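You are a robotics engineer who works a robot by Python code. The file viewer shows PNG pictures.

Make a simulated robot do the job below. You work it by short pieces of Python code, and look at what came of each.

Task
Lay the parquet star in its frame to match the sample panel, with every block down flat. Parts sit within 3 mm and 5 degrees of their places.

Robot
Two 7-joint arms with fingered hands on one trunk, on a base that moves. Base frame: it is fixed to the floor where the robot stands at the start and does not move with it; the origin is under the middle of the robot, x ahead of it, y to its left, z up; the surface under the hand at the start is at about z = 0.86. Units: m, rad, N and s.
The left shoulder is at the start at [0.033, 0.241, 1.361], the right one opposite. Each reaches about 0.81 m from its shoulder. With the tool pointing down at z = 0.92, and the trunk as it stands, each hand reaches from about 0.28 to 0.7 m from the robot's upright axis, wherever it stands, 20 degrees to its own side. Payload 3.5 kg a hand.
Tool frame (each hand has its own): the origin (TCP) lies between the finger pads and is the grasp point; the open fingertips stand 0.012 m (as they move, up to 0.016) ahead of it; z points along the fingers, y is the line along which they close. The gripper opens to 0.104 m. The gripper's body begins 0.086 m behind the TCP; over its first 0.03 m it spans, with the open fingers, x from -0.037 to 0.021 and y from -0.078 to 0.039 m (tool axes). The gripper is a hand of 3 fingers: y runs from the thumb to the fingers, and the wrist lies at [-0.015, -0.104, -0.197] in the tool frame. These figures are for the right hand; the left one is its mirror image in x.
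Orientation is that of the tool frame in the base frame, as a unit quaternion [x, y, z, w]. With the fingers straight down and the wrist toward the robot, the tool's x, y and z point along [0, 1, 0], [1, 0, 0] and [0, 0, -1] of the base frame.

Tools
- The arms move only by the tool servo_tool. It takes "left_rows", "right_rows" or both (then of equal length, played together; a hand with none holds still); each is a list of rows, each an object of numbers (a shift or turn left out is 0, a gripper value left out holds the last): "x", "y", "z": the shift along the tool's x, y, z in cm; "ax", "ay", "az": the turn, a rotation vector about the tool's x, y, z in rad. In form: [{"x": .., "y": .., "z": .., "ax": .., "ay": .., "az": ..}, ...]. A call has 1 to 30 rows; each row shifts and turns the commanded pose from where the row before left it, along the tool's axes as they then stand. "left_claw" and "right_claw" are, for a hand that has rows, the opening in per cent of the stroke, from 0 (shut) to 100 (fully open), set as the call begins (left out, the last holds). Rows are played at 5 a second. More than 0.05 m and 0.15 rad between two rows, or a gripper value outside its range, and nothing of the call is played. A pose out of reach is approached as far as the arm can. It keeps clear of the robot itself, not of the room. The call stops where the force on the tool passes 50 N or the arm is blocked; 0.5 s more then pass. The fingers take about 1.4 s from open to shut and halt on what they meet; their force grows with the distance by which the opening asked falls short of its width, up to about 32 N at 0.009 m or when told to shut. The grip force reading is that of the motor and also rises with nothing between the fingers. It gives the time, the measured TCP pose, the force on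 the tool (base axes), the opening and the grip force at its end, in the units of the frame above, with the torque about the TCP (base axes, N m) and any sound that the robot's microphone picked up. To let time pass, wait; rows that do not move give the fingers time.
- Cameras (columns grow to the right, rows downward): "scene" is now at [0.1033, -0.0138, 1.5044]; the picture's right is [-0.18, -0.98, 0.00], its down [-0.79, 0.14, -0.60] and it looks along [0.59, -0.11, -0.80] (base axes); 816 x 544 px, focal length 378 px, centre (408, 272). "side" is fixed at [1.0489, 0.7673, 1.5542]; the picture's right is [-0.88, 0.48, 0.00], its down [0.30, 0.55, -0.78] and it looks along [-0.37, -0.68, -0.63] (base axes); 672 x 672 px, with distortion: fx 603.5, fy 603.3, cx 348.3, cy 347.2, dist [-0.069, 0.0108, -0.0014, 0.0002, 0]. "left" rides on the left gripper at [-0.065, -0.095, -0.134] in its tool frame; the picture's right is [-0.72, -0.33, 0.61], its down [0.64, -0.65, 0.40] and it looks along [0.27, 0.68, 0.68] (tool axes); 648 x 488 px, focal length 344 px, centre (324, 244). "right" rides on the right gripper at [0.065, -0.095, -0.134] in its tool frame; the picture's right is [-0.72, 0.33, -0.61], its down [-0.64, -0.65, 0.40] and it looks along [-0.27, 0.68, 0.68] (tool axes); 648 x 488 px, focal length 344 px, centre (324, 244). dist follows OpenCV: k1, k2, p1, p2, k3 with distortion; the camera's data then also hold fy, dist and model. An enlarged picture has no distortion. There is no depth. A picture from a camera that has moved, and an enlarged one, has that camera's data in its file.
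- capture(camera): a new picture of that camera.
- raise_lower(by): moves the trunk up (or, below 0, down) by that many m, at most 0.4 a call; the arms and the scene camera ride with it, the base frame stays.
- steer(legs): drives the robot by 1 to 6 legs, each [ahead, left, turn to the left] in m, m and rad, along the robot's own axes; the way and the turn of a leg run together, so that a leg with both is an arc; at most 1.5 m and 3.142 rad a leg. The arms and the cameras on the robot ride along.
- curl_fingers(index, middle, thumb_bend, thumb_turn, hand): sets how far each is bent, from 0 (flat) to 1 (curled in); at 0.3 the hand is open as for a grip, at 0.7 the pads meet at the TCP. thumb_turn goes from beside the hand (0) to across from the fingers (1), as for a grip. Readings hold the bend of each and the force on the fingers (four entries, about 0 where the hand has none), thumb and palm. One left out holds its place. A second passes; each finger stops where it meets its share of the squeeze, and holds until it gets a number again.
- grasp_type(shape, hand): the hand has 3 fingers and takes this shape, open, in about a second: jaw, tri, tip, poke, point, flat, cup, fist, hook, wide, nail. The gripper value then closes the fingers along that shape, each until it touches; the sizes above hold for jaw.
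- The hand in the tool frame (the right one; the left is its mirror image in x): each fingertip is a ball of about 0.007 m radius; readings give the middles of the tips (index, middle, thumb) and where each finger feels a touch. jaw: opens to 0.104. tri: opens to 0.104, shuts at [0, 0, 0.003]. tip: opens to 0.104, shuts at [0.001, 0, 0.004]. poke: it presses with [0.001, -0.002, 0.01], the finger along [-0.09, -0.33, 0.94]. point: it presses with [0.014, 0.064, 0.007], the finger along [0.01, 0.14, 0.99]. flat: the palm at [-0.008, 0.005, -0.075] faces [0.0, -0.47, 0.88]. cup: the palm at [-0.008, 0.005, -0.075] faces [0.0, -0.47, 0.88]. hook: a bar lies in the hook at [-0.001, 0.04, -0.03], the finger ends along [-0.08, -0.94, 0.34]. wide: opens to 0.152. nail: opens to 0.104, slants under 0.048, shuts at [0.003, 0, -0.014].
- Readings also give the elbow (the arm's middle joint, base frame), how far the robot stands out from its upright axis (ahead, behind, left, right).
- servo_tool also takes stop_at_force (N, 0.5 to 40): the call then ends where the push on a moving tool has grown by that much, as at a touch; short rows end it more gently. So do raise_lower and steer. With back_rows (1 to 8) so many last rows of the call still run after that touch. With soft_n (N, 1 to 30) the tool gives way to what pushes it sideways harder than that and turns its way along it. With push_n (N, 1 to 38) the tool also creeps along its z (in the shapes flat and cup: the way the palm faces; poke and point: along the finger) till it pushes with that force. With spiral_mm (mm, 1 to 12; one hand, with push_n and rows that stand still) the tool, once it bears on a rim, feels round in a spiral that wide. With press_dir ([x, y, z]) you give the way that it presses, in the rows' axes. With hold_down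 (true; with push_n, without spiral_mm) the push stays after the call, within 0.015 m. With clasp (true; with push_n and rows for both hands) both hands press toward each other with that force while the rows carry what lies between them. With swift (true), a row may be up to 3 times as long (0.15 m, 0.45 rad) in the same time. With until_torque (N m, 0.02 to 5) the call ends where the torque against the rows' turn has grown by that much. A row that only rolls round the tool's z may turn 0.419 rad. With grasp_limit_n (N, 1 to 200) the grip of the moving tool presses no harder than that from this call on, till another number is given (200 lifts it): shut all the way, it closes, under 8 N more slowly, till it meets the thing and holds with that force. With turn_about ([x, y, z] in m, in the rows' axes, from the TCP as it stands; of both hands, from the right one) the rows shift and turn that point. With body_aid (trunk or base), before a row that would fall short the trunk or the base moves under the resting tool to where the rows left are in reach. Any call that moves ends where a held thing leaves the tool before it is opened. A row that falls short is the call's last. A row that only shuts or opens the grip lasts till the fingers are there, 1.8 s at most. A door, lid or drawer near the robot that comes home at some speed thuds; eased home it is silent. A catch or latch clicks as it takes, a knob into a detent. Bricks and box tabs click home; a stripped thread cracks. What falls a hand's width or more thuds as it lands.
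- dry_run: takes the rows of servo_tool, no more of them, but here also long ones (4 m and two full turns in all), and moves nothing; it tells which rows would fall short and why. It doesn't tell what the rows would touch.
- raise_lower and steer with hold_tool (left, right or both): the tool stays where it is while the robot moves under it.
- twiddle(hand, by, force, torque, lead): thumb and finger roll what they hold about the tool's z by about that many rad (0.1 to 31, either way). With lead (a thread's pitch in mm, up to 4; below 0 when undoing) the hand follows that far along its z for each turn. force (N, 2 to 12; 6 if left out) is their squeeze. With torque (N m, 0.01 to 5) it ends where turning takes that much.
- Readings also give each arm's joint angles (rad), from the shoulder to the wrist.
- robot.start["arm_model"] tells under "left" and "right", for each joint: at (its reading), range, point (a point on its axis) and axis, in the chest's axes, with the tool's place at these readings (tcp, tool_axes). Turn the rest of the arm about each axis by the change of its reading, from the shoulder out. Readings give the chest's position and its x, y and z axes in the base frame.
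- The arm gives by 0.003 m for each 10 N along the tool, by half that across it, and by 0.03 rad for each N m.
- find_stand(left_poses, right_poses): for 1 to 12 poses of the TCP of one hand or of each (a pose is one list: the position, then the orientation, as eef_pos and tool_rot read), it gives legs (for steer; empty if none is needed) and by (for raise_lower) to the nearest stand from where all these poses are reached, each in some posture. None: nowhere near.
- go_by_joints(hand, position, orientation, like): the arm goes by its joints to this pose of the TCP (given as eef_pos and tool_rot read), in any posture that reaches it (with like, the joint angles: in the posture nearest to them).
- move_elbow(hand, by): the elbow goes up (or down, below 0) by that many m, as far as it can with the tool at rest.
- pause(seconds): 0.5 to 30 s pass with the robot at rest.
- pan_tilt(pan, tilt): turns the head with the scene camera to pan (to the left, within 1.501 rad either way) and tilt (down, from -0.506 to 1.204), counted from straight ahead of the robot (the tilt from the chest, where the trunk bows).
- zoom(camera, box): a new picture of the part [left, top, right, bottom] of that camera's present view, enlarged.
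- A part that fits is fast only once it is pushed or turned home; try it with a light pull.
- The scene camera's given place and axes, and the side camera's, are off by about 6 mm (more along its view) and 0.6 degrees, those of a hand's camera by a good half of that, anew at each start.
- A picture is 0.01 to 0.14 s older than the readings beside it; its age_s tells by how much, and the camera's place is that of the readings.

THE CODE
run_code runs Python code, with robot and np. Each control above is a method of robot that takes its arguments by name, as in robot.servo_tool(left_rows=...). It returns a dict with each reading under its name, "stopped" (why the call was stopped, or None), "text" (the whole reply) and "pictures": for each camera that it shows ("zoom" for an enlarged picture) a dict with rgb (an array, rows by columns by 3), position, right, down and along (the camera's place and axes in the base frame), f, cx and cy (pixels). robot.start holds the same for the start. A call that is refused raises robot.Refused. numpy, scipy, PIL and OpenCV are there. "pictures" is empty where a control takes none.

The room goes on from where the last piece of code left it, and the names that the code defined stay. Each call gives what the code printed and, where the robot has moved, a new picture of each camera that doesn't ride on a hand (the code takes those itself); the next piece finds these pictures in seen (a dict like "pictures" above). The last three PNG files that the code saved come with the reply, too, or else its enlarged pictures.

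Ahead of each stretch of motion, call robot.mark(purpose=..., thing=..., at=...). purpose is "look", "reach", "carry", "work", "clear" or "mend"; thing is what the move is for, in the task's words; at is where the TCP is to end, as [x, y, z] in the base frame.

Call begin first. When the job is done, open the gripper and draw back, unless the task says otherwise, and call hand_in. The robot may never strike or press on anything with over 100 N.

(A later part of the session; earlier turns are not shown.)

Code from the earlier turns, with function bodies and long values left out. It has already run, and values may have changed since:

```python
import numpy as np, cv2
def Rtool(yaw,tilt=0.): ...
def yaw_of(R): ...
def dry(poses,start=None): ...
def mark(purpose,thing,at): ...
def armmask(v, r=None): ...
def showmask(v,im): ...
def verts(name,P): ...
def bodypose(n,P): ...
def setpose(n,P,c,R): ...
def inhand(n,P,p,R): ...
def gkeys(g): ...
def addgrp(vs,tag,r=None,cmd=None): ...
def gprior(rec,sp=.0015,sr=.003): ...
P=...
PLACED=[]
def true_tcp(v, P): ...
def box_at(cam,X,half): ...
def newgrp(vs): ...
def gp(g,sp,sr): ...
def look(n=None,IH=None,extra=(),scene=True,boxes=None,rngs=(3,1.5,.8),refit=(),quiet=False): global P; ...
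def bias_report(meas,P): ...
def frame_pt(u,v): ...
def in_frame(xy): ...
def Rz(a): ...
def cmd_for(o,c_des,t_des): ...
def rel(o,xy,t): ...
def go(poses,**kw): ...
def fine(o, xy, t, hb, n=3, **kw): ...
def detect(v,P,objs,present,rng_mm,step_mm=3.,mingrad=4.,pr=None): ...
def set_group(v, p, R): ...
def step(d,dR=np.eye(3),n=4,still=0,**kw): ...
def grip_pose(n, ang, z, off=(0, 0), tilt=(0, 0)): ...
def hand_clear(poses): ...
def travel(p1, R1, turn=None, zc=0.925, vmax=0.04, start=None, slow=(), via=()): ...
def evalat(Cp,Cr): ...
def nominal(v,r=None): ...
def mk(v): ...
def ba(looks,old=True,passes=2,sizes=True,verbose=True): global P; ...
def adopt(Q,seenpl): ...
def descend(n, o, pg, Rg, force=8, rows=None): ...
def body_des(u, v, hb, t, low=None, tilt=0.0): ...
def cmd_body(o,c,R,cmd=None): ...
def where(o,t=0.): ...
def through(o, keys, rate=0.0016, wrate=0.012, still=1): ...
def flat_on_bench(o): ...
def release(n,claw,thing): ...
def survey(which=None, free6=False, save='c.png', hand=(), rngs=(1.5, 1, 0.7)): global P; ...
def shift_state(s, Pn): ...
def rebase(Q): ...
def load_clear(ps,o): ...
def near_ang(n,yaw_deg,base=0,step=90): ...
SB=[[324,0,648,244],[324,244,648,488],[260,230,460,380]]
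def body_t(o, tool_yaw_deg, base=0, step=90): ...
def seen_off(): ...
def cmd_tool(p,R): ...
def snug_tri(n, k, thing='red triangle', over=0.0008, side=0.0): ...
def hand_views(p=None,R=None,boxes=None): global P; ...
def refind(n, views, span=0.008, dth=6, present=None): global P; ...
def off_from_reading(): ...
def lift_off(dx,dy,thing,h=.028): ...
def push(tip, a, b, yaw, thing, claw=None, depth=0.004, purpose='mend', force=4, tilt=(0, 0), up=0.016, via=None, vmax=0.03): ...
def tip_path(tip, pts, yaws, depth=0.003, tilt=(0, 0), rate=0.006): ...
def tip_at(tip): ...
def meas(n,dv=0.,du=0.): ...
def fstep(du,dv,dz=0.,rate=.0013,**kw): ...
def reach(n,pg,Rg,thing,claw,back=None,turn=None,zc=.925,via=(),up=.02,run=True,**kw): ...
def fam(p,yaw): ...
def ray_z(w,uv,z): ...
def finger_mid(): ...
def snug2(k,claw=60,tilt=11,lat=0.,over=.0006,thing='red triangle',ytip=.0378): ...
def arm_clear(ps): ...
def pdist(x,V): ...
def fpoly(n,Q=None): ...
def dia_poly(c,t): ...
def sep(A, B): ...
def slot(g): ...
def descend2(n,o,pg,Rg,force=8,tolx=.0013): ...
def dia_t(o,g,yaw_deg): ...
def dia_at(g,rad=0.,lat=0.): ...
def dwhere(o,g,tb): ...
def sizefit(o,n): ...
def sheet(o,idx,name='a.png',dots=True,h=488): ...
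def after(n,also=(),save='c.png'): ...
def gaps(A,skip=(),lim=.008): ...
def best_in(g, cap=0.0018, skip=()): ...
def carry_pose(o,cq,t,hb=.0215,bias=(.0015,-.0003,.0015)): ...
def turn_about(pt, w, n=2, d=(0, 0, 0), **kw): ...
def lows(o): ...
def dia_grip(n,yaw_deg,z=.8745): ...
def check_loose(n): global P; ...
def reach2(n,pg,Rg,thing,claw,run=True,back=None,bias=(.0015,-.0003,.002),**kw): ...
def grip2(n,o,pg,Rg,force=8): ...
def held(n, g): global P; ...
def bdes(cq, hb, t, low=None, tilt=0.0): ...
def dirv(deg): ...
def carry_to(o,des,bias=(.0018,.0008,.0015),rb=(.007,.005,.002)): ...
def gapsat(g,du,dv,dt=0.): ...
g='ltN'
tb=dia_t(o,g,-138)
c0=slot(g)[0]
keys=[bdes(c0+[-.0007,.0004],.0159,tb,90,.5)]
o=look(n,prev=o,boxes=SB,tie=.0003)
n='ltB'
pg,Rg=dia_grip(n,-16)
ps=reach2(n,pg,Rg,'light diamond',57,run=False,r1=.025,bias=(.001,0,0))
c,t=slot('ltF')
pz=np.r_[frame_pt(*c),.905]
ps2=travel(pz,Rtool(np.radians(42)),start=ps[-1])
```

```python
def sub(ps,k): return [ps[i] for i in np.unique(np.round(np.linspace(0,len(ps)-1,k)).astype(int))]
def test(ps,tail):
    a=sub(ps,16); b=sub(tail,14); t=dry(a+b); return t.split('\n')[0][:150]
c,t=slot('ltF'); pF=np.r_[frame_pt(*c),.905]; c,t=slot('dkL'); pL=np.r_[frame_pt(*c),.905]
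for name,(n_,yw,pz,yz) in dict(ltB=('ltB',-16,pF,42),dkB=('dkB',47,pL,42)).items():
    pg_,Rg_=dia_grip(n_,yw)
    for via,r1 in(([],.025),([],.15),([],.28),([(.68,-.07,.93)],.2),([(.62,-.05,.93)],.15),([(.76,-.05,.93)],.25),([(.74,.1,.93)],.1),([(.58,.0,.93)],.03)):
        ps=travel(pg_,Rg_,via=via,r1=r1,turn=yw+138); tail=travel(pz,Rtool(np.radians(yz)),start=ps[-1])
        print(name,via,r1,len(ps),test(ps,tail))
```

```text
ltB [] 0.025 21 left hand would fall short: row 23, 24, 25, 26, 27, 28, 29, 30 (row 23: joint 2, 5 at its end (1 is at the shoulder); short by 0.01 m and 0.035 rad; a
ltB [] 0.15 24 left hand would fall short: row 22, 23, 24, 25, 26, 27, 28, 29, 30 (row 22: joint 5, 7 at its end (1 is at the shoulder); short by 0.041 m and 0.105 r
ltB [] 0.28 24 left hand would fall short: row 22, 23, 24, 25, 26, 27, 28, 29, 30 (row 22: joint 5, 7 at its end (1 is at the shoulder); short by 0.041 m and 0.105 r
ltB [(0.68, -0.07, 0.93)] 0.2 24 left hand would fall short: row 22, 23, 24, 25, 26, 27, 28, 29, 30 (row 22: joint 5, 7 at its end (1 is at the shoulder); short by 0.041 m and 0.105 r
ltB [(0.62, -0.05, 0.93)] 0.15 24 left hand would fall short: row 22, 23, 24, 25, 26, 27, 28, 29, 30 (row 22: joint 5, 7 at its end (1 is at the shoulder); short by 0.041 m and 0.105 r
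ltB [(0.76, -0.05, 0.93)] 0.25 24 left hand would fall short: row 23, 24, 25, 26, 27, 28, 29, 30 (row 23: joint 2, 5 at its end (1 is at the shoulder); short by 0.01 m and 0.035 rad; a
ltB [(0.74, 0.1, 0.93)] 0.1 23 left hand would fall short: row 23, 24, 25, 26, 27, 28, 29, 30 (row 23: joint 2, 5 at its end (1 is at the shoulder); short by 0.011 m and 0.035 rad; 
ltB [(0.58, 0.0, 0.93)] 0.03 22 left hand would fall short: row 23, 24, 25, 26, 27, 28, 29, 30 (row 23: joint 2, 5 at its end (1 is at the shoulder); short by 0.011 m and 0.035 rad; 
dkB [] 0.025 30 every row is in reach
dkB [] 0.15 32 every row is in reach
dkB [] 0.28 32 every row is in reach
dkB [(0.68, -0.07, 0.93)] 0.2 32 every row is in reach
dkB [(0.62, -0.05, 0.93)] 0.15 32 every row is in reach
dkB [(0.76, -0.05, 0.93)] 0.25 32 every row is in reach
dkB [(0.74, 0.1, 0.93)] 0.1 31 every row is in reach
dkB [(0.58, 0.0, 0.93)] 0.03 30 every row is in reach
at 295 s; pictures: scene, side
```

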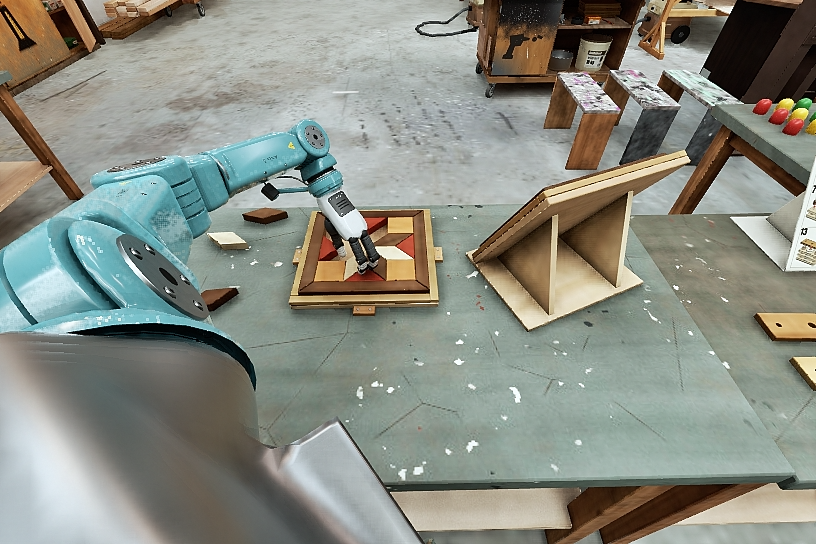

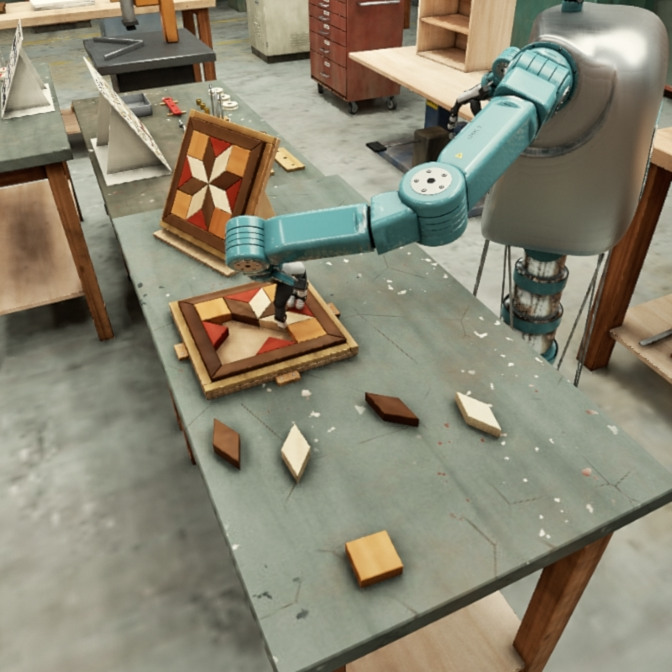

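```python
pg_,Rg_=dia_grip('dkB',47); a=travel(pg_,Rg_,turn=185); b=travel(pL,Rtool(np.radians(42)),start=a[-1])
pg2,Rg2=dia_grip('ltB',-16); c_=travel(pg2,Rg2,start=b[-1]); d_=travel(pF,Rtool(np.radians(42)),start=c_[-1])
print(dry(sub(a,10)+sub(b,6)+sub(c_,7)+sub(d_,7)))
print(arm_clear(a))
fam(pg_,47); fam(pL,42)
```

```text
every row is in reach
left fingertips at the last pose, as now bent (base frame): [[0.849, -0.098, 0.903], [0.837, -0.085, 0.903], [0.798, -0.135, 0.904]]
[(197, 2.5), (210, 2.9), (228, 3.3), (244, 3.4), (257, 3.2), (270, 3.0), (282, 3.0), (293, 3.0), (304, 2.9), (315, 3.1), (325, 3.1), (335, 3.1), (346, 3.1), (356, 3.1), (366, 2.9), (376, 2.7), (387, 2.5), (397, 2.4), (395, 2.2), (392, 2.1), (390, 2.1), (389, 2.1), (391, 2.1), (391, 2.2), (384, 2.3), (379, 2.5), (378, 2.6), (378, 2.7), (377, 2.7)]
[0.669 0.206 0.878] 47 D 0.365
   q [ 0.86  0.14  1.88  1.99 -0.53 -1.15 -0.43] jm 0.53 tor 0.077 ben 0.110 pan 0.220 E [ 0.471 -0.113  1.045]
   q [ 0.52  0.07  1.66  1.99 -0.43 -1.33 -0.07] jm 0.47 tor 0.061 ben 0.054 pan 0.293 E [ 0.41  -0.06   0.989]
   q [ 0.17  0.08  1.42  1.99 -0.27 -1.46  0.28] jm 0.48 tor 0.062 ben 0.030 pan 0.378 E [0.359 0.02  0.965]
   q [-0.18  0.17  1.21  1.99 -0.08 -1.53  0.66] jm 0.48 tor 0.075 ben 0.044 pan 0.378 E [0.326 0.112 0.976]
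   q [-0.5   0.33  1.03  1.99  0.12 -1.52  1.03] jm 0.49 tor 0.096 ben 0.092 pan 0.378 E [0.318 0.198 1.023]
   q [-0.82  0.53  0.9   1.99  0.31 -1.44  1.4 ] jm 0.33 tor 0.121 ben 0.140 pan 0.378 E [0.335 0.263 1.094]
   q [ 1.98  2.38 -2.29  1.99  0.46 -1.29  1.76] jm 0.18 tor 0.147 ben 0.140 pan 0.378 E [0.376 0.294 1.178]
   q [ 1.56  2.16 -2.23  1.99  0.55 -1.11  2.12] jm 0.34 tor 0.167 ben 0.140 pan 0.378 E [0.432 0.285 1.258]
   q [ 0.91  1.98 -1.9   1.99  0.57 -0.91  2.49] jm 0.51 tor 0.179 ben 0.140 pan 0.378 E [0.493 0.239 1.32 ]
[ 0.756 -0.044  0.905] 42 D 0.418
   q [ 0.96 -0.2   1.33  1.74 -1.1  -1.12  0.33] jm 0.20 tor 0.037 ben 0.138 pan 0.118 E [ 0.407 -0.199  1.073]
   q [ 0.72 -0.1   1.05  1.74 -0.94 -1.36  0.48] jm 0.30 tor 0.040 ben 0.091 pan 0.118 E [ 0.403 -0.147  1.026]
   q [ 0.51  0.05  0.81  1.74 -0.74 -1.56  0.67] jm 0.44 tor 0.055 ben 0.061 pan 0.118 E [ 0.41  -0.083  0.996]
   q [ 0.34  0.25  0.6   1.74 -0.51 -1.73  0.89] jm 0.28 tor 0.080 ben 0.054 pan 0.118 E [ 0.428 -0.015  0.989]
   q [ 0.21  0.47  0.41  1.74 -0.24 -1.83  1.15] jm 0.18 tor 0.109 ben 0.068 pan 0.118 E [0.454 0.048 1.003]
   q [ 0.12  0.72  0.23  1.74  0.05 -1.85  1.44] jm 0.15 tor 0.137 ben 0.104 pan 0.118 E [0.486 0.1   1.039]
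   q [ 0.07  0.97  0.03  1.74  0.34 -1.8   1.72] jm 0.21 tor 0.160 ben 0.156 pan 0.118 E [0.519 0.134 1.091]
   q [ 0.14  1.23 -0.28  1.74  0.59 -1.68  1.97] jm 0.33 tor 0.176 ben 0.167 pan 0.118 E [0.55  0.145 1.154]
   q [ 0.87  1.43 -1.23  1.74  0.81 -1.5   2.18] jm 0.51 tor 0.183 ben 0.167 pan 0.118 E [0.574 0.134 1.219]
at 295 s; pictures: scene, side
```

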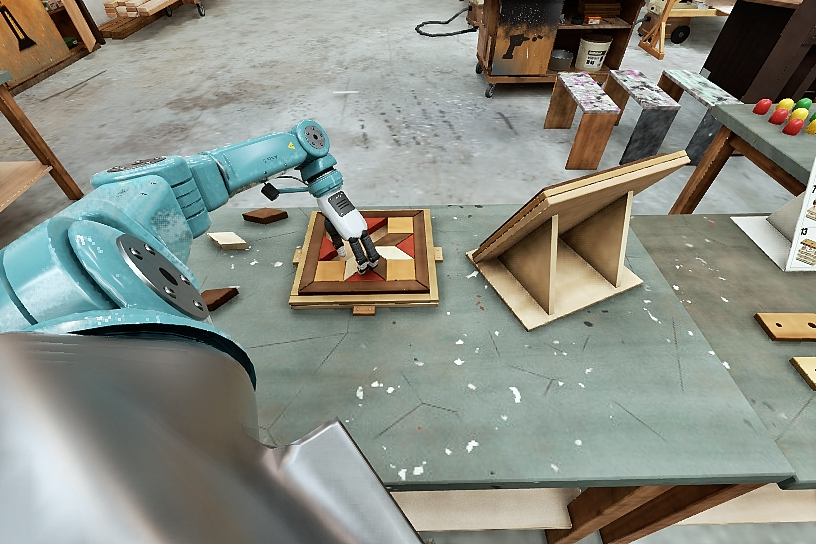

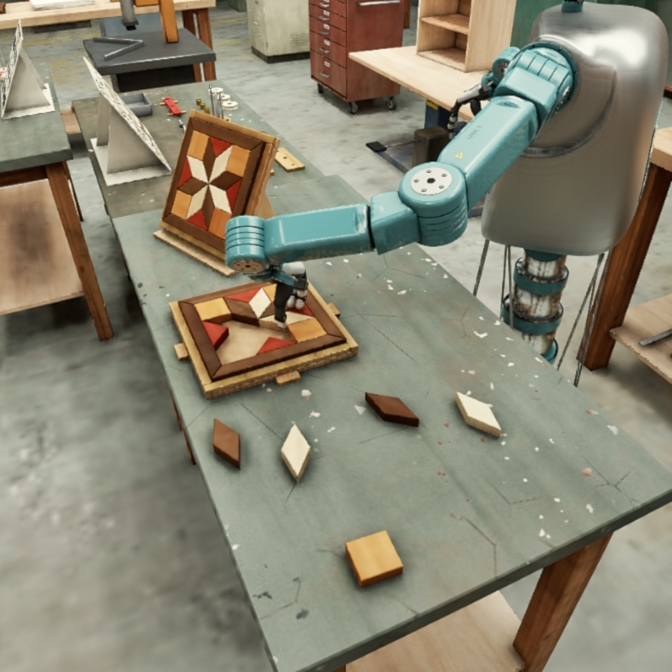

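```python
n='dkB'; pg,Rg=dia_grip(n,47); print(pg,np.degrees(yaw_of(Rg)))
o=reach2(n,pg,Rg,'dark diamond',57,turn=185,r0=.008,r1=.012,bias=(.001,0,0))
if o:
    pg,Rg=dia_grip(n,47,z=.8748); r=grip2(n,o,pg,Rg)
    if r:
        o=held(n,'dkL')
        s=survey([q for q in PLACED if q[:2]!='st'])
```

```text
[0.66853231 0.20630063 0.87799472] 47.59789347320512
rows 31 panel 0.194 yaws [-136, -131, -123, -116, -108, -101, -93, -86, -78, -71, -63, -56, -48, -40, -33, -25, -18, -10, -3, 4, 11, 19, 27, 34, 42, 47, 47, 47, 47, 47, 47]
dkB side check (162, 0.09967210914558282) [-0.06 -0.12 -0.05]
t 302.1 stop None p [0.6708 0.209  0.8812] yaw 47.29 err [ 3.27  2.7  -0.79] [-9.8 -9.2 -3.3] F [0.1, 0.4, 0.7] gap 0.0575 grip 0.0 ff [0.0, 0.0, 0.0, 0.0, 0.0, 0.0] 
   tips [[-0.0067, 0.0376, 0.0041], [0.0112, 0.0372, 0.0037], [-0.0001, -0.0369, 0.003]] q [1.84, 2.3, -2.278, 1.984, 0.51, -1.223, 1.888] elbow [0.3957, 0.2971, 1.2089]
    ["left joints allow a turn about the tool's z of: [6.283, -1.745]"]
fit (2247, 0.12483141851467236) tcp seen [0.6704 0.2081 0.8811] seen-read [-0.4 -0.9 -0.1] seen-cmd [ 2.89  1.84 -0.89] [-9.5 -7.  -4. ] sd [1.17 1.72 0.86 0.39 0.3  0.14]
last step [-1.9 -1.9 -2.8] [5.5 4.  6.3]
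at grip pose, off in tool axes [-1.1 -0.2 -0.1] by reading [-0.5  1.  -0. ]
t 304.8 stop None p [0.6694 0.2066 0.8782] yaw 47.69 err [ 3.8   2.2  -0.98] [-6.7 -7.9 -2.7] F [0.5, 0.7, -0.2] gap 0.0356 grip 8.2 ff [5.1, 2.1, 0.0, 0.0, 7.1, 0.0] 
   tips [[-0.0068, 0.0232, 0.0042], [0.0113, 0.024, 0.0027], [-0.0002, -0.0259, 0.0027]] q [1.847, 2.288, -2.295, 1.984, 0.504, -1.239, 1.904] elbow [0.4016, 0.2956, 1.2096]
    ["left joints allow a turn about the tool's z of: [6.283, -1.745]", 'left_touch: [[-0.0061, 0.0182, 0.0041], [0.0113, 0.0191, 0.0028], [0.0004, -0.0219, 0.003]]']
held (473, 0.11388677501269165) in hand [-0.7 -0.8  9.1] [-179.8    0.  -156.3] seen-read [-0.5 -1.4 -0.2]
survey (6521, 0.1294826709001756)
   sqC sqNL off [-0.75  0.57] yaw 0.10 sd [0.08 0.1 ]
   trB trL off [-0.65  0.66] yaw 0.14 sd [0.12 0.08]
   trA trF off [0.68 0.54] yaw 0.16 sd [0.09 0.13]
   sqD sqNR off [-0.51 -0.84] yaw 0.13 sd [0.09 0.08]
   sqB sqFR off [ 0.34 -0.6 ] yaw 0.22 sd [0.1  0.09]
   trC trR off [-0.87 -0.58] yaw 0.07 sd [0.15 0.08]
   trD trN off [-0.33  1.03] yaw 0.10 sd [0.08 0.13]
   ltD ltR off [-0.11 -0.68] yaw -0.29 sd [0.07 0.12]
   dkD dkR off [-0.52  0.38] yaw -0.55 sd [0.07 0.14]
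   dkC dkN off [-0.29 -1.12] yaw -0.57 sd [0.14 0.09]
   ltC ltN off [-0.63  0.48] yaw -0.19 sd [0.13 0.09]
at 305 s; pictures: scene, side, a.png, c.png
```

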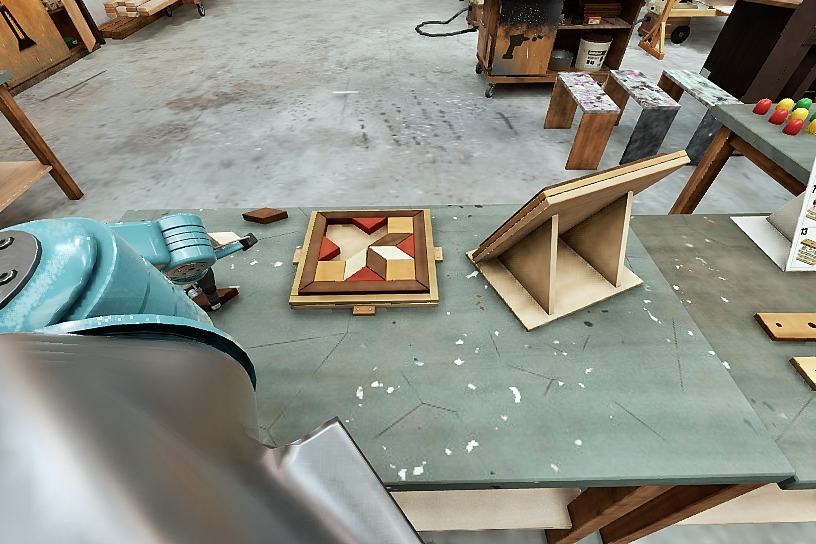

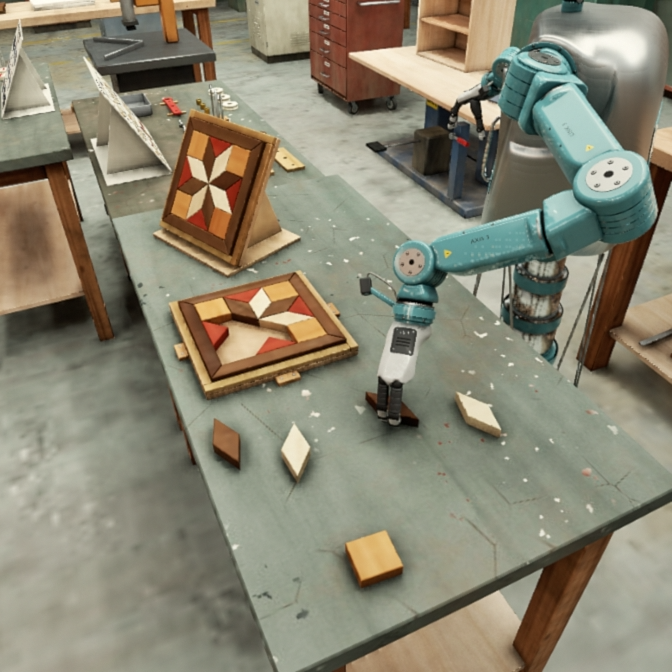

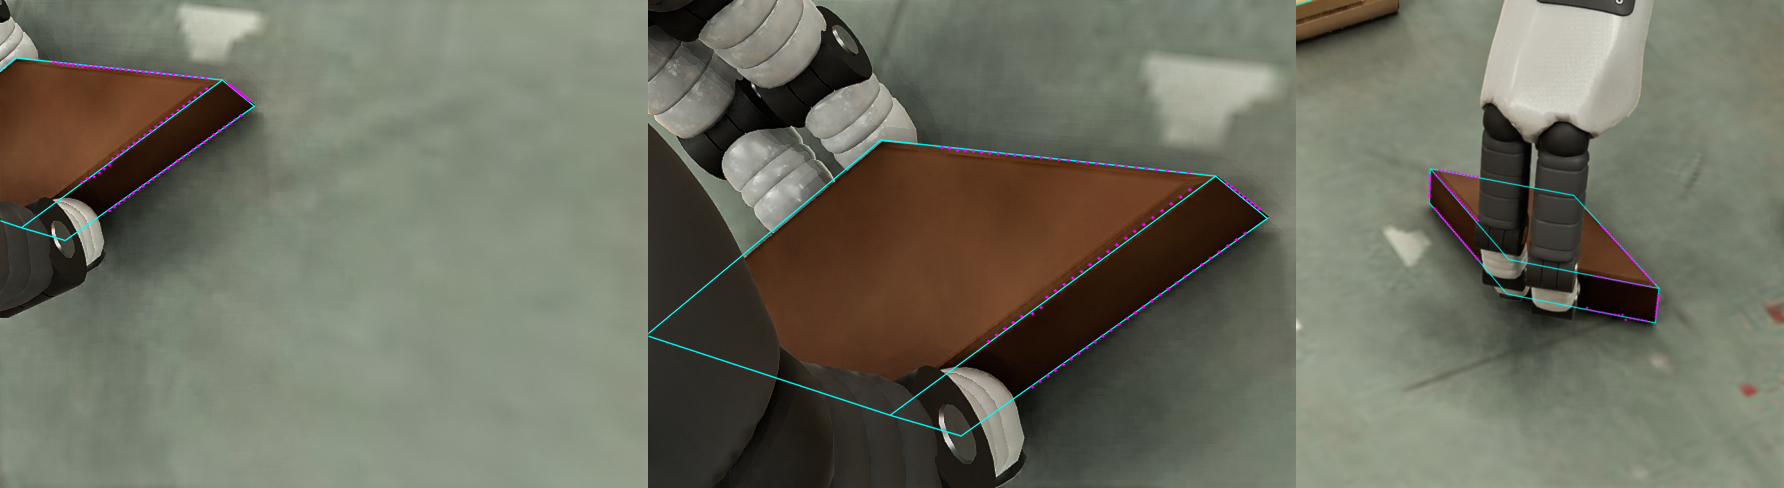

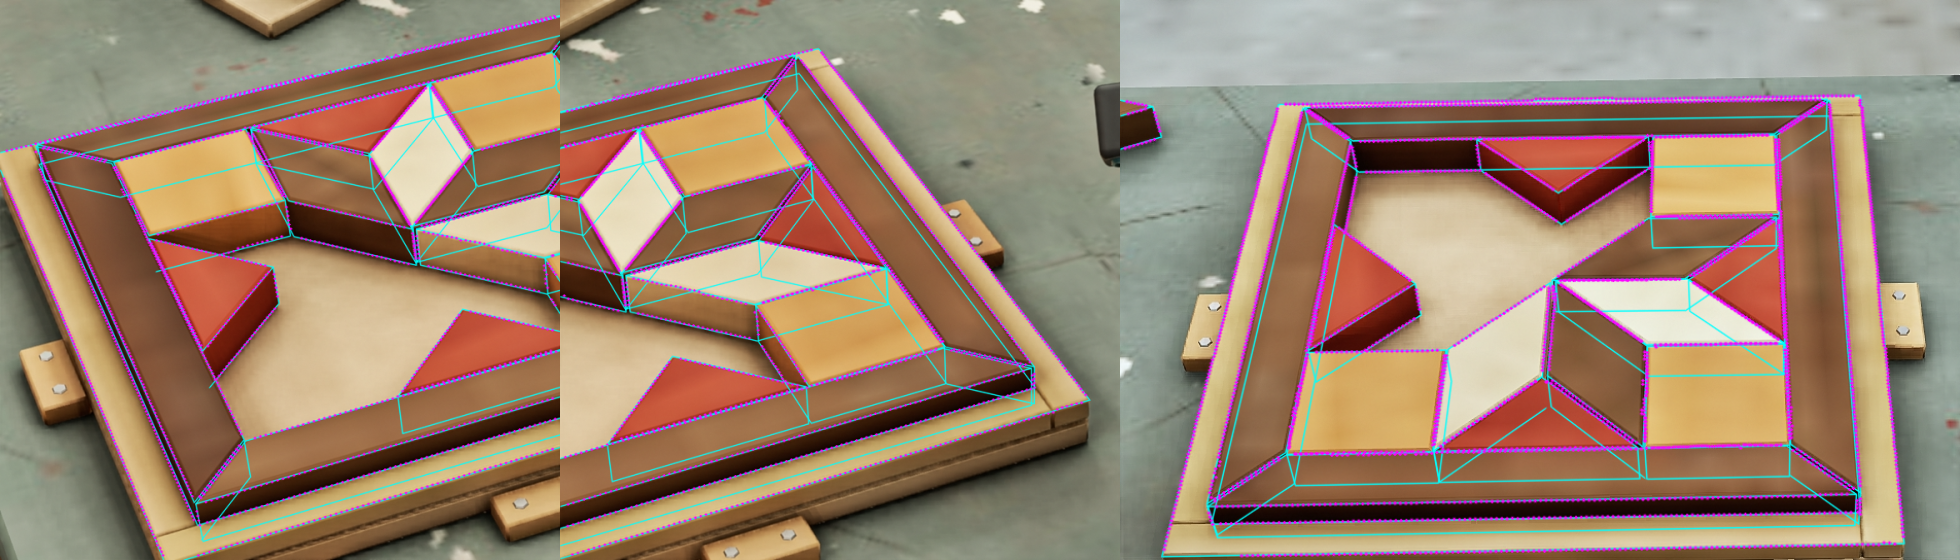

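```python
g='dkL'; tb=dia_t(o,g,42); c0=slot(g)[0]
for a in((0,0),(.57,-2.26),(.6,.8),(-.6,.8)): gapsat(g,*a)
q1=c0+[.00057,-.00226]
p1,R1=carry_to(o,bdes(q1,.0215,tb,45,4.5)); print(p1,np.degrees(yaw_of(R1)))
ps=travel(p1,R1,zc=.922)
mark('carry','dark diamond',p1+[0,0,-.007])
r=go(ps)
o=look(n,IH=o['IH'],boxes=SB,rngs=(3,1.5,.8),tie=.0007); dwhere(o,g,tb)
sheet(o,[1,2,3,4],'a.png',h=600)
```

```text
(0, 0) {'stL': (1.5, 90), 'sqNL': (1.18, -180), 'trL': (0.47, 45), 'ltR': (1.49, -45), 'dkR': (0.43, -1), 'dkN': (2.43, -91), 'ltN': (0.57, -135)}
(0.57, -2.26) {'sqNL': (1.75, -180), 'trL': (1.67, 45), 'ltR': (0.11, -135), 'dkR': (-0.16, -1), 'dkN': (0.84, -135), 'ltN': (-0.62, -135)}
(0.6, 0.8) {'stL': (0.7, 90), 'sqNL': (1.78, -180), 'trL': (-0.52, 45), 'ltR': (2.29, -135), 'dkR': (1.12, -135), 'dkN': (3.24, -91), 'ltN': (1.56, -135)}
(-0.6, 0.8) {'stL': (0.69, 90), 'sqNL': (0.58, -180), 'trL': (0.33, 45), 'ltR': (2.48, -45), 'dkR': (1.04, -1), 'dkN': (3.23, -91), 'ltN': (0.71, -135)}
[ 0.7558301  -0.04509656  0.90986167] 43.19186420962078
t 307.6 stop None p [ 0.758  -0.0419  0.9099] yaw 42.92 err [2.17 3.2  0.04] [ -8.5 -12.   -3.6] F [0.0, -1.1, -0.4] gap 0.0359 grip 8.0 ff [5.1, 2.1, 0.0, 0.0, 7.3, 0.0] 
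   tips [[-0.0068, 0.0232, 0.0042], [0.0113, 0.024, 0.0027], [-0.0004, -0.0267, 0.003]] q [1.78, 1.433, -2.213, 1.714, 0.984, -1.347, 2.203] elbow [0.5803, 0.1256, 1.252]
    ["left joints allow a turn about the tool's z of: [1.222, -1.745]", 'left_touch: [[-0.0059, 0.0182, 0.0037], [0.0101, 0.0183, 0.0028], [-0.0004, -0.0215, 0.0033]]']
fit (3523, 0.11945379373872926) tcp seen [ 0.7575 -0.0434  0.9093] seen-read [-0.5 -1.5 -0.6] seen-cmd [ 1.7   1.65 -0.53] [ -7.3 -11.4  -4.5] sd [0.91 1.07 0.72 0.19 0.2  0.15]
  held [ 0.7565 -0.0453  0.9007] yaw -70.02 tilt -3.94 3.03 in hand [-0.6  -1.37  8.78] sd [0.08 0.11 0.13 2.38 3.63 5.78] {'left': (174, 0.12), 'side': (74, 0.12), 'scene': (143, 0.1)}
  off u,v [ 0.07 -1.84] rad -1.73 lat 0.64 yaw 0.60 bottom (out,side,in,side) [17.4 21.4 22.2 18.3] nails over tops [4.2 4.1 7.5] gaps {'sqNL': (0.8, -180), 'trL': (1.87, 46), 'ltR': (0.64, -134), 'dkR': (-0.2, -1), 'dkN': (1.37, -134), 'ltN': (-0.69, -135)}
at 308 s; pictures: scene, side, a.png
```

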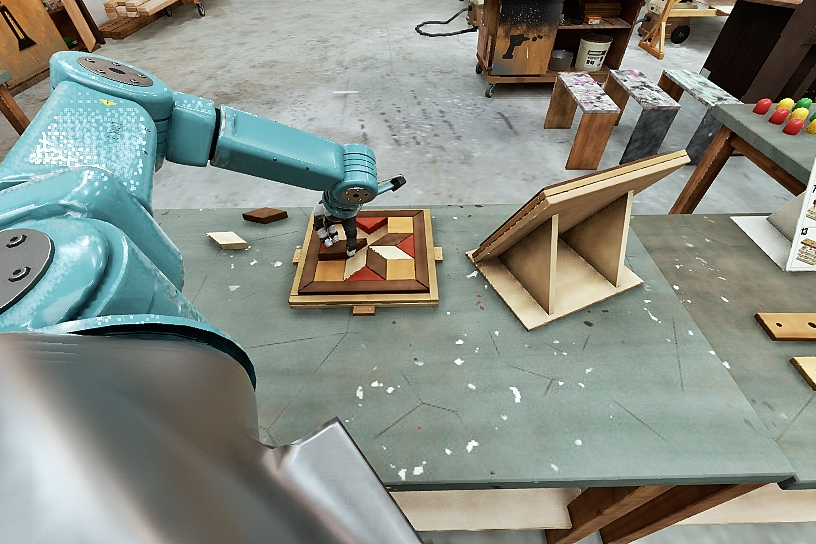

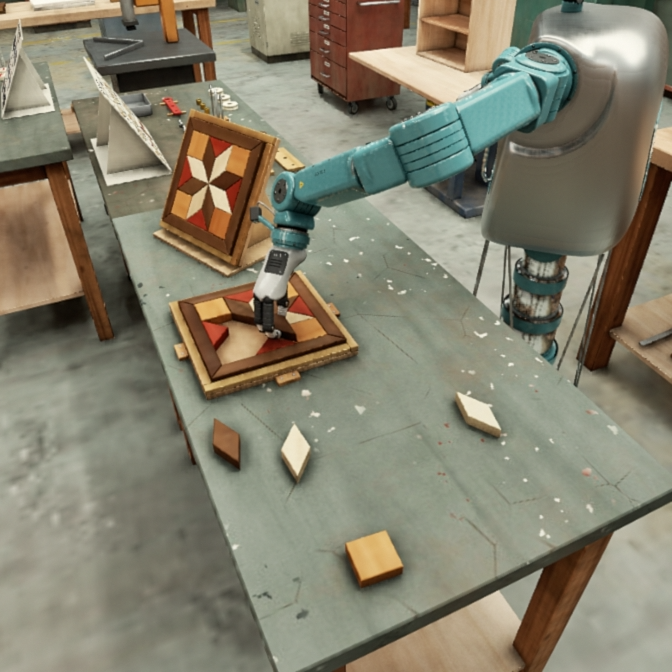

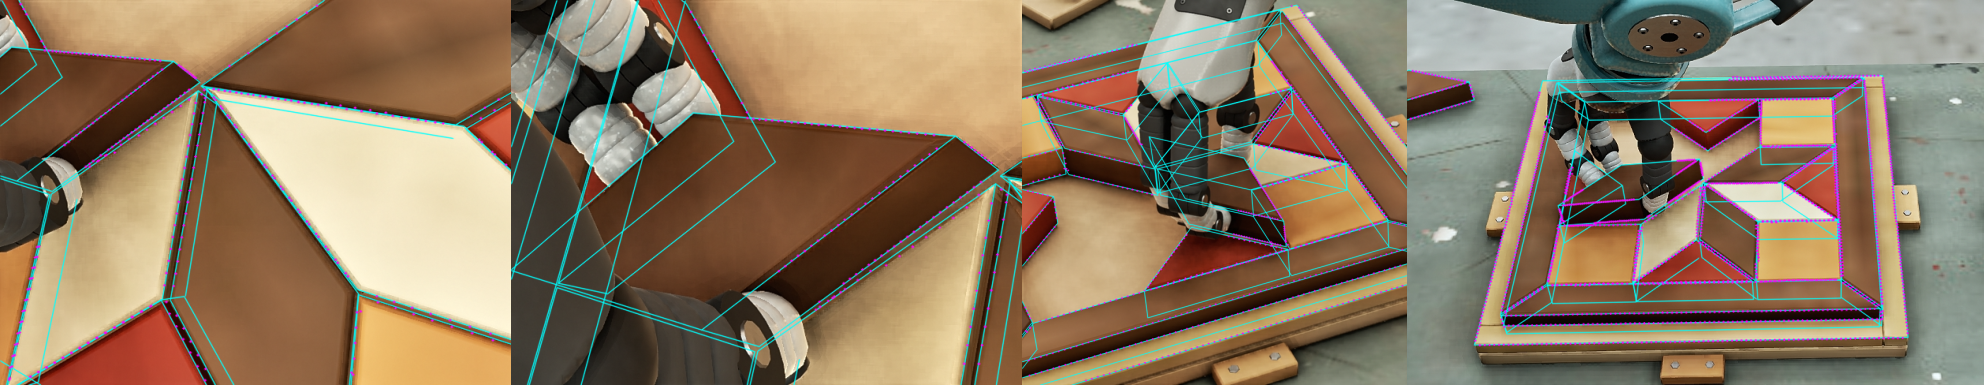

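```python
keys=[bdes(c0+[.0005,-.0016],.0175,tb,45,4.5),bdes(c0+[.0007,.0006],.0173,tb,45,4.5)]
ps=through(o,keys,rate=.001,wrate=.02); print(len(ps))
r=go(ps,stop_at_force=4)
o=look(n,prev=o,boxes=SB,tie=.0003,refit=['trB']); dwhere(o,g,tb); print(np.round(in_frame([P['trB.x'],P['trB.y']])*1000,2))
sheet(o,[1,2,3,4],'b.png',h=600)
```

```text
7
t 309.3 stop None p [ 0.7581 -0.0417  0.9087] yaw 42.34 err [1.4  1.29 1.3 ] [-6.2 -9.9 -4.3] F [-0.7, -0.4, 0.7] gap 0.0357 grip 7.6 ff [5.1, 2.1, 0.0, 0.0, 7.4, 0.0] 
   tips [[-0.0068, 0.0232, 0.0042], [0.0113, 0.024, 0.0027], [-0.0004, -0.0267, 0.003]] q [1.773, 1.424, -2.211, 1.7, 0.99, -1.353, 2.183] elbow [0.5804, 0.1245, 1.2528]
    ["left joints allow a turn about the tool's z of: [1.222, -1.745]", 'left_touch: [[-0.006, 0.0179, 0.004], [0.0109, 0.0186, 0.0031], [-0.0001, -0.0218, 0.0029]]']
fit (3502, 0.12344530973858481) tcp seen [ 0.7585 -0.0419  0.9084] seen-read [ 0.4 -0.2 -0.3] seen-cmd [1.8  1.09 0.96] [-5.6 -8.6 -2.4] sd [0.86 1.08 0.71 0.19 0.19 0.14]
  held [ 0.7574 -0.0436  0.8997] yaw -70.38 tilt -2.98 3.59 in hand [-0.64 -1.4   8.74] sd [0.08 0.11 0.12 2.3  3.48 5.32] {'left': (174, 0.1), 'side': (72, 0.13), 'scene': (139, 0.1)}
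  off u,v [0.78 0.02] rad -0.28 lat -0.73 yaw 0.24 bottom (out,side,in,side) [17.4 20.5 20.3 17.2] nails over tops [3.2 3.5 6.4] gaps {'stL': (1.6, 90), 'sqNL': (1.82, -180), 'trL': (0.09, 45), 'ltR': (2.13, -135), 'dkR': (0.96, -135), 'dkN': (2.86, -135), 'ltN': (1.17, -135)}
[-0.73 83.29]
at 309 s; pictures: scene, side, b.png
```

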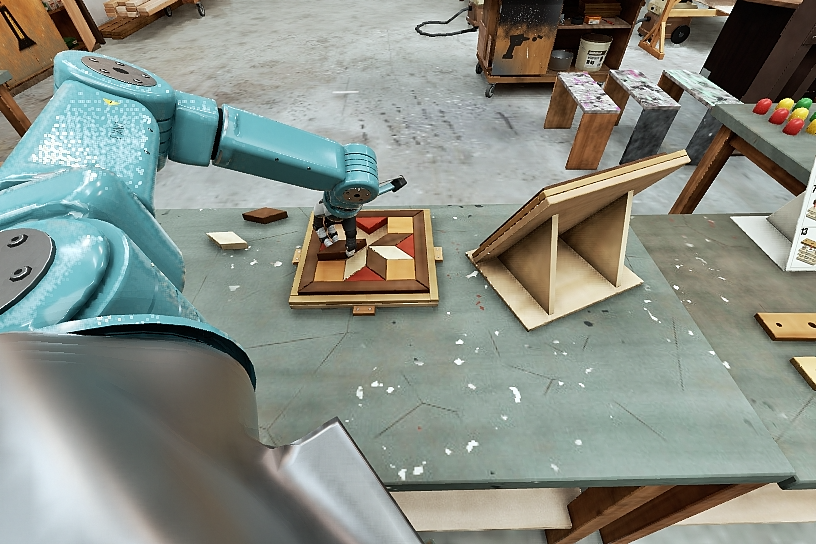

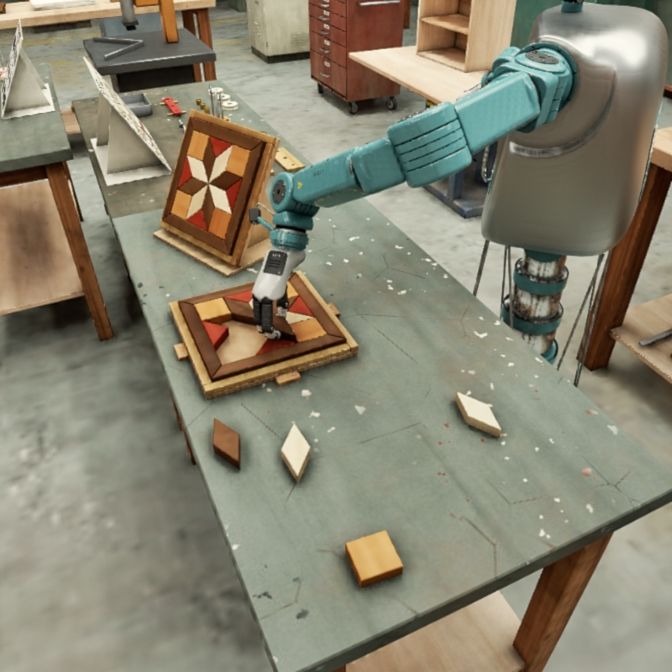

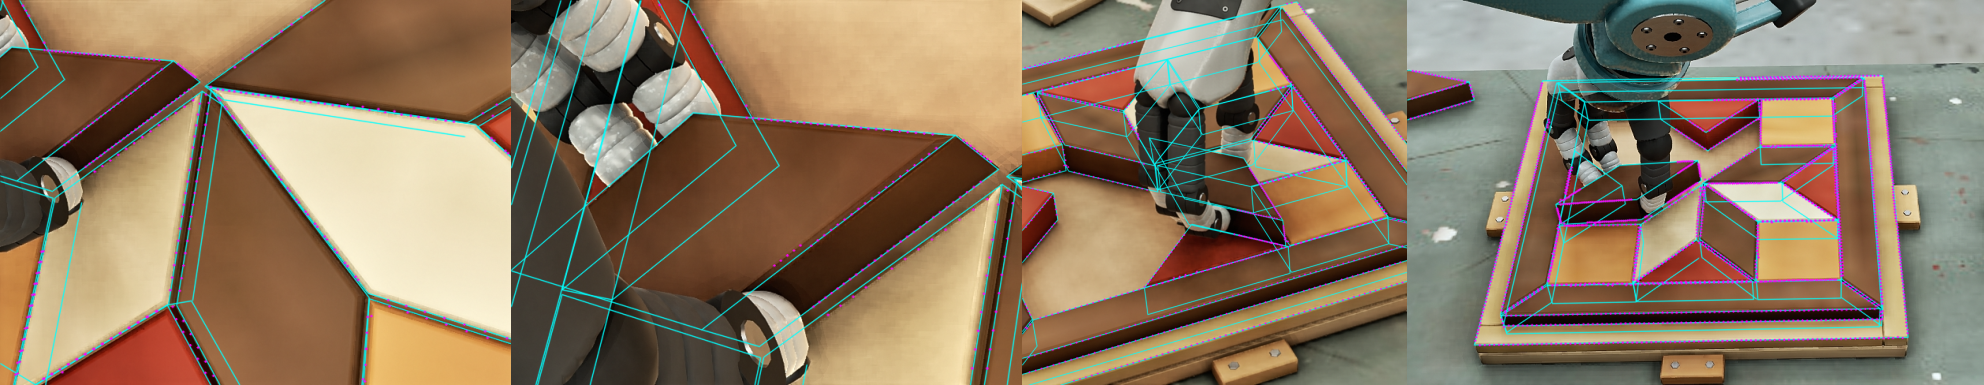

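```python
keys=[bdes(c0+[.0007,.0001],.0168,tb,45,4),bdes(c0+[.0003,.0006],.0156,tb,45,2),bdes(c0+[-.0006,.0008],.015,tb,45,.6)]
ps=through(o,keys,rate=.001,wrate=.018); print(len(ps))
r=go(ps,stop_at_force=4)
o=look(n,prev=o,boxes=SB,tie=.0003,refit=['trB']); dwhere(o,g,tb); print(np.round(in_frame([P['trB.x'],P['trB.y']])*1000,2))
sheet(o,[1,2,3,4],'b.png',h=600)
```

```text
8
t 311.3 stop None p [ 0.7582 -0.0424  0.9047] yaw 42.10 err [3.8  0.53 1.01] [-6.4 -7.3 -4.9] F [0.1, 1.0, 0.4] gap 0.0332 grip 8.0 ff [5.0, 2.4, 0.0, 0.0, 7.4, 0.1] 
   tips [[-0.0068, 0.0232, 0.0042], [0.0113, 0.024, 0.0027], [-0.0001, -0.0269, 0.0032]] q [1.7, 1.393, -2.175, 1.717, 0.922, -1.393, 2.253] elbow [0.5863, 0.1162, 1.2505]
    ["left joints allow a turn about the tool's z of: [1.396, -1.92]", 'left_touch: [[-0.0063, 0.0186, 0.004], [0.011, 0.0179, 0.0029], [0.0002, -0.0211, 0.0023]]']
fit (3232, 0.1190292141484428) tcp seen [ 0.7576 -0.0423  0.9043] seen-read [-0.6  0.1 -0.4] seen-cmd [3.23 0.6  0.59] [-4.2 -7.3 -4.7] sd [0.91 1.09 0.75 0.19 0.2  0.14]
  held [ 0.7571 -0.0437  0.8952] yaw -70.59 tilt 0.73 0.51 in hand [-0.8  -1.33  9.09] sd [0.09 0.13 0.15 2.51 3.94 6.36] {'left': (122, 0.07), 'side': (54, 0.13), 'scene': (81, 0.07)}
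  off u,v [0.98 0.53] rad 0.11 lat -1.11 yaw 0.03 bottom (out,side,in,side) [15.  14.4 13.5 14.2] nails over tops [0.8 1.1 0.4] gaps {'stL': (0.99, 90), 'sqNL': (2.17, -180), 'trL': (1.05, 45), 'ltR': (2.39, -135), 'dkR': (1.23, -135), 'dkN': (3.12, -135), 'ltN': (1.63, -135)}
[ 1.58 83.18]
at 311 s; pictures: scene, side, b.png
```

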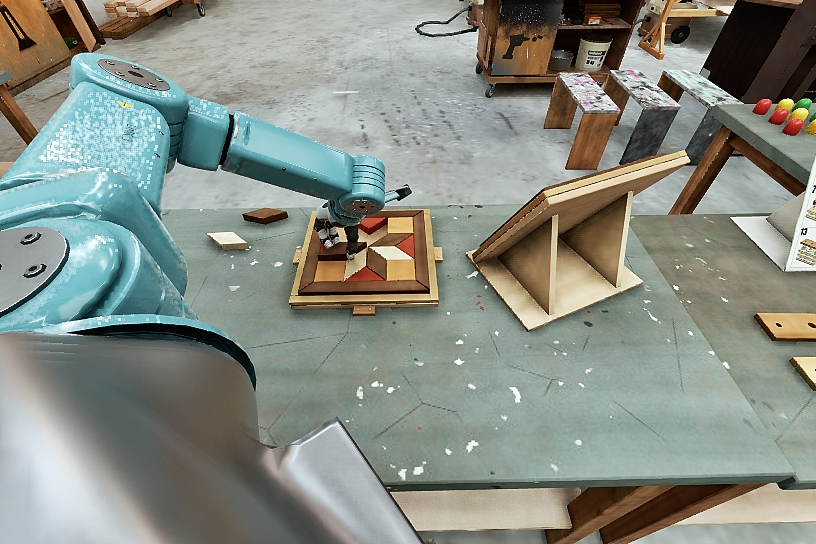

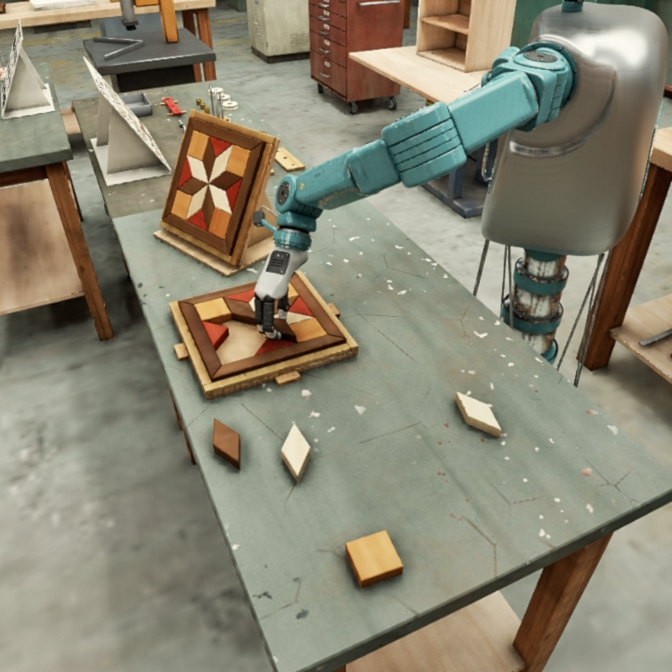

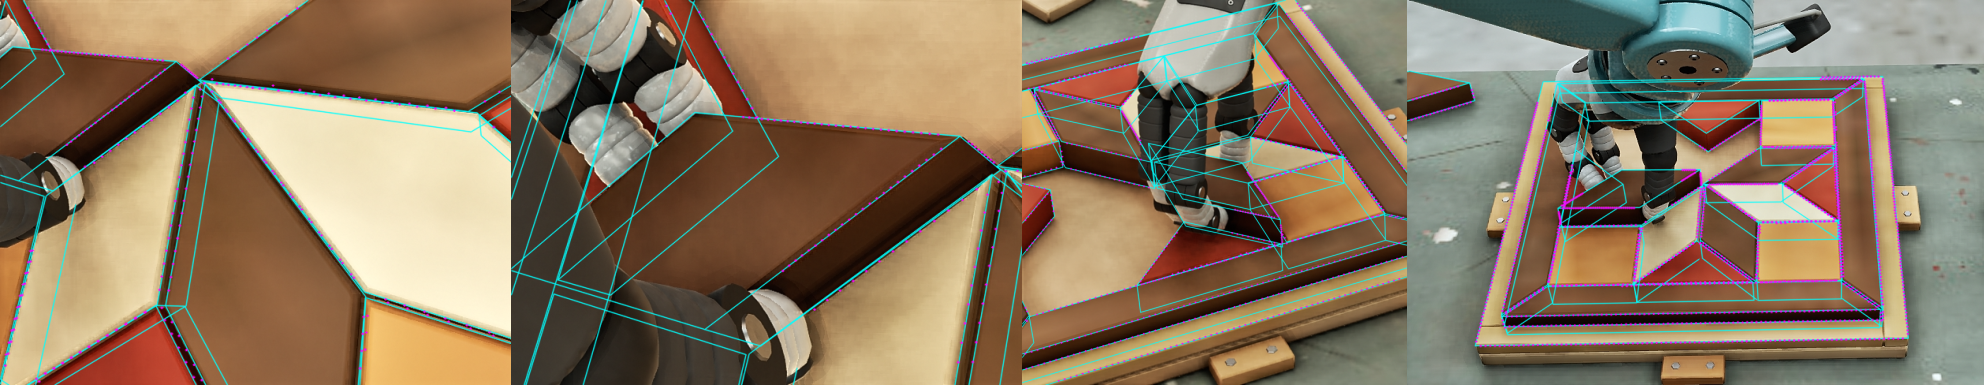

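```python
r=fstep(-.0023,.0002,.0003,rate=.001,still=1,stop_at_force=4)
o=look(n,prev=o,boxes=SB,tie=.0003); dwhere(o,g,tb)
G=gaps(np.array([in_frame(x) for x in verts(n,P)[4:]]),skip=[n])
if G['sqNL'][0]<.8:
    release(n,47,'dark diamond')
    s=after(n,['trB','sqC','ltC','dkC','dkD','ltD'])
```

```text
t 312.2 stop None p [ 0.7555 -0.0412  0.9058] yaw 42.10 err [3.38 1.41 1.81] [-4.5 -8.1 -5. ] F [1.4, -1.1, 0.0] gap 0.0329 grip 8.0 ff [5.8, 2.9, 0.1, 0.0, 7.2, 0.0] 
   tips [[-0.0068, 0.0232, 0.0042], [0.0113, 0.024, 0.0027], [-0.0001, -0.0269, 0.0032]] q [1.7, 1.398, -2.173, 1.735, 0.916, -1.4, 2.264] elbow [0.5832, 0.119, 1.2515]
    ["left joints allow a turn about the tool's z of: [1.396, -1.92]", 'left_touch: [[-0.0061, 0.019, 0.0039], [0.0106, 0.0195, 0.0044], [-0.0003, -0.0213, 0.003]]']
fit (3281, 0.13225164826132593) tcp seen [ 0.7548 -0.0424  0.9043] seen-read [-0.7 -1.2 -1.5] seen-cmd [2.69 0.2  0.32] [-4.3 -7.3 -5.1] sd [0.81 1.01 0.71 0.18 0.18 0.14]
  held [ 0.7546 -0.0438  0.8951] yaw -70.67 tilt 0.60 0.61 in hand [-1.06 -1.12  9.21] sd [0.09 0.13 0.14 2.5  3.82 6.3 ] {'left': (124, 0.1), 'side': (55, 0.1), 'scene': (84, 0.08)}
  off u,v [-1.53  0.23] rad 0.80 lat 1.32 yaw -0.05 bottom (out,side,in,side) [14.9 14.3 13.5 14. ] nails over tops [0.8 1.1 0.4] gaps {'stL': (1.25, 90), 'sqNL': (-0.35, 180), 'trL': (2.96, 45), 'ltR': (2.75, -45), 'dkR': (2.01, -1), 'dkN': (2.63, -91), 'ltN': (-0.34, -135)}
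released: gap 0.0471 ff [0.0, 0.1, 0.1, 0.0, 0.1, 0.0] []
refound dkB 139 [-19.71  48.93] -68.09
survey (6059, 0.11556052115247788)
   dkB dkL off [0.04 0.59] yaw -0.87 sd [0.08 0.16]
   trB trL off [1.61 0.91] yaw 0.18 sd [0.13 0.09]
   sqC sqNL off [-0.77  0.75] yaw 0.11 sd [0.09 0.09]
   ltC ltN off [-1.17  0.28] yaw -0.07 sd [0.13 0.09]
   dkC dkN off [-0.07 -1.15] yaw -0.52 sd [0.17 0.1 ]
   dkD dkR off [-0.47  0.3 ] yaw -0.62 sd [0.07 0.13]
   ltD ltR off [-0.13 -0.81] yaw -0.32 sd [0.1  0.13]
gaps {'stL': (0.62, 90), 'sqNL': (1.11, 179), 'trL': (1.08, 44), 'ltR': (2.28, -45), 'dkR': (1.22, -1), 'dkN': (2.71, -91), 'ltN': (0.91, -136)}
at 314 s; pictures: scene, side, c.png
```

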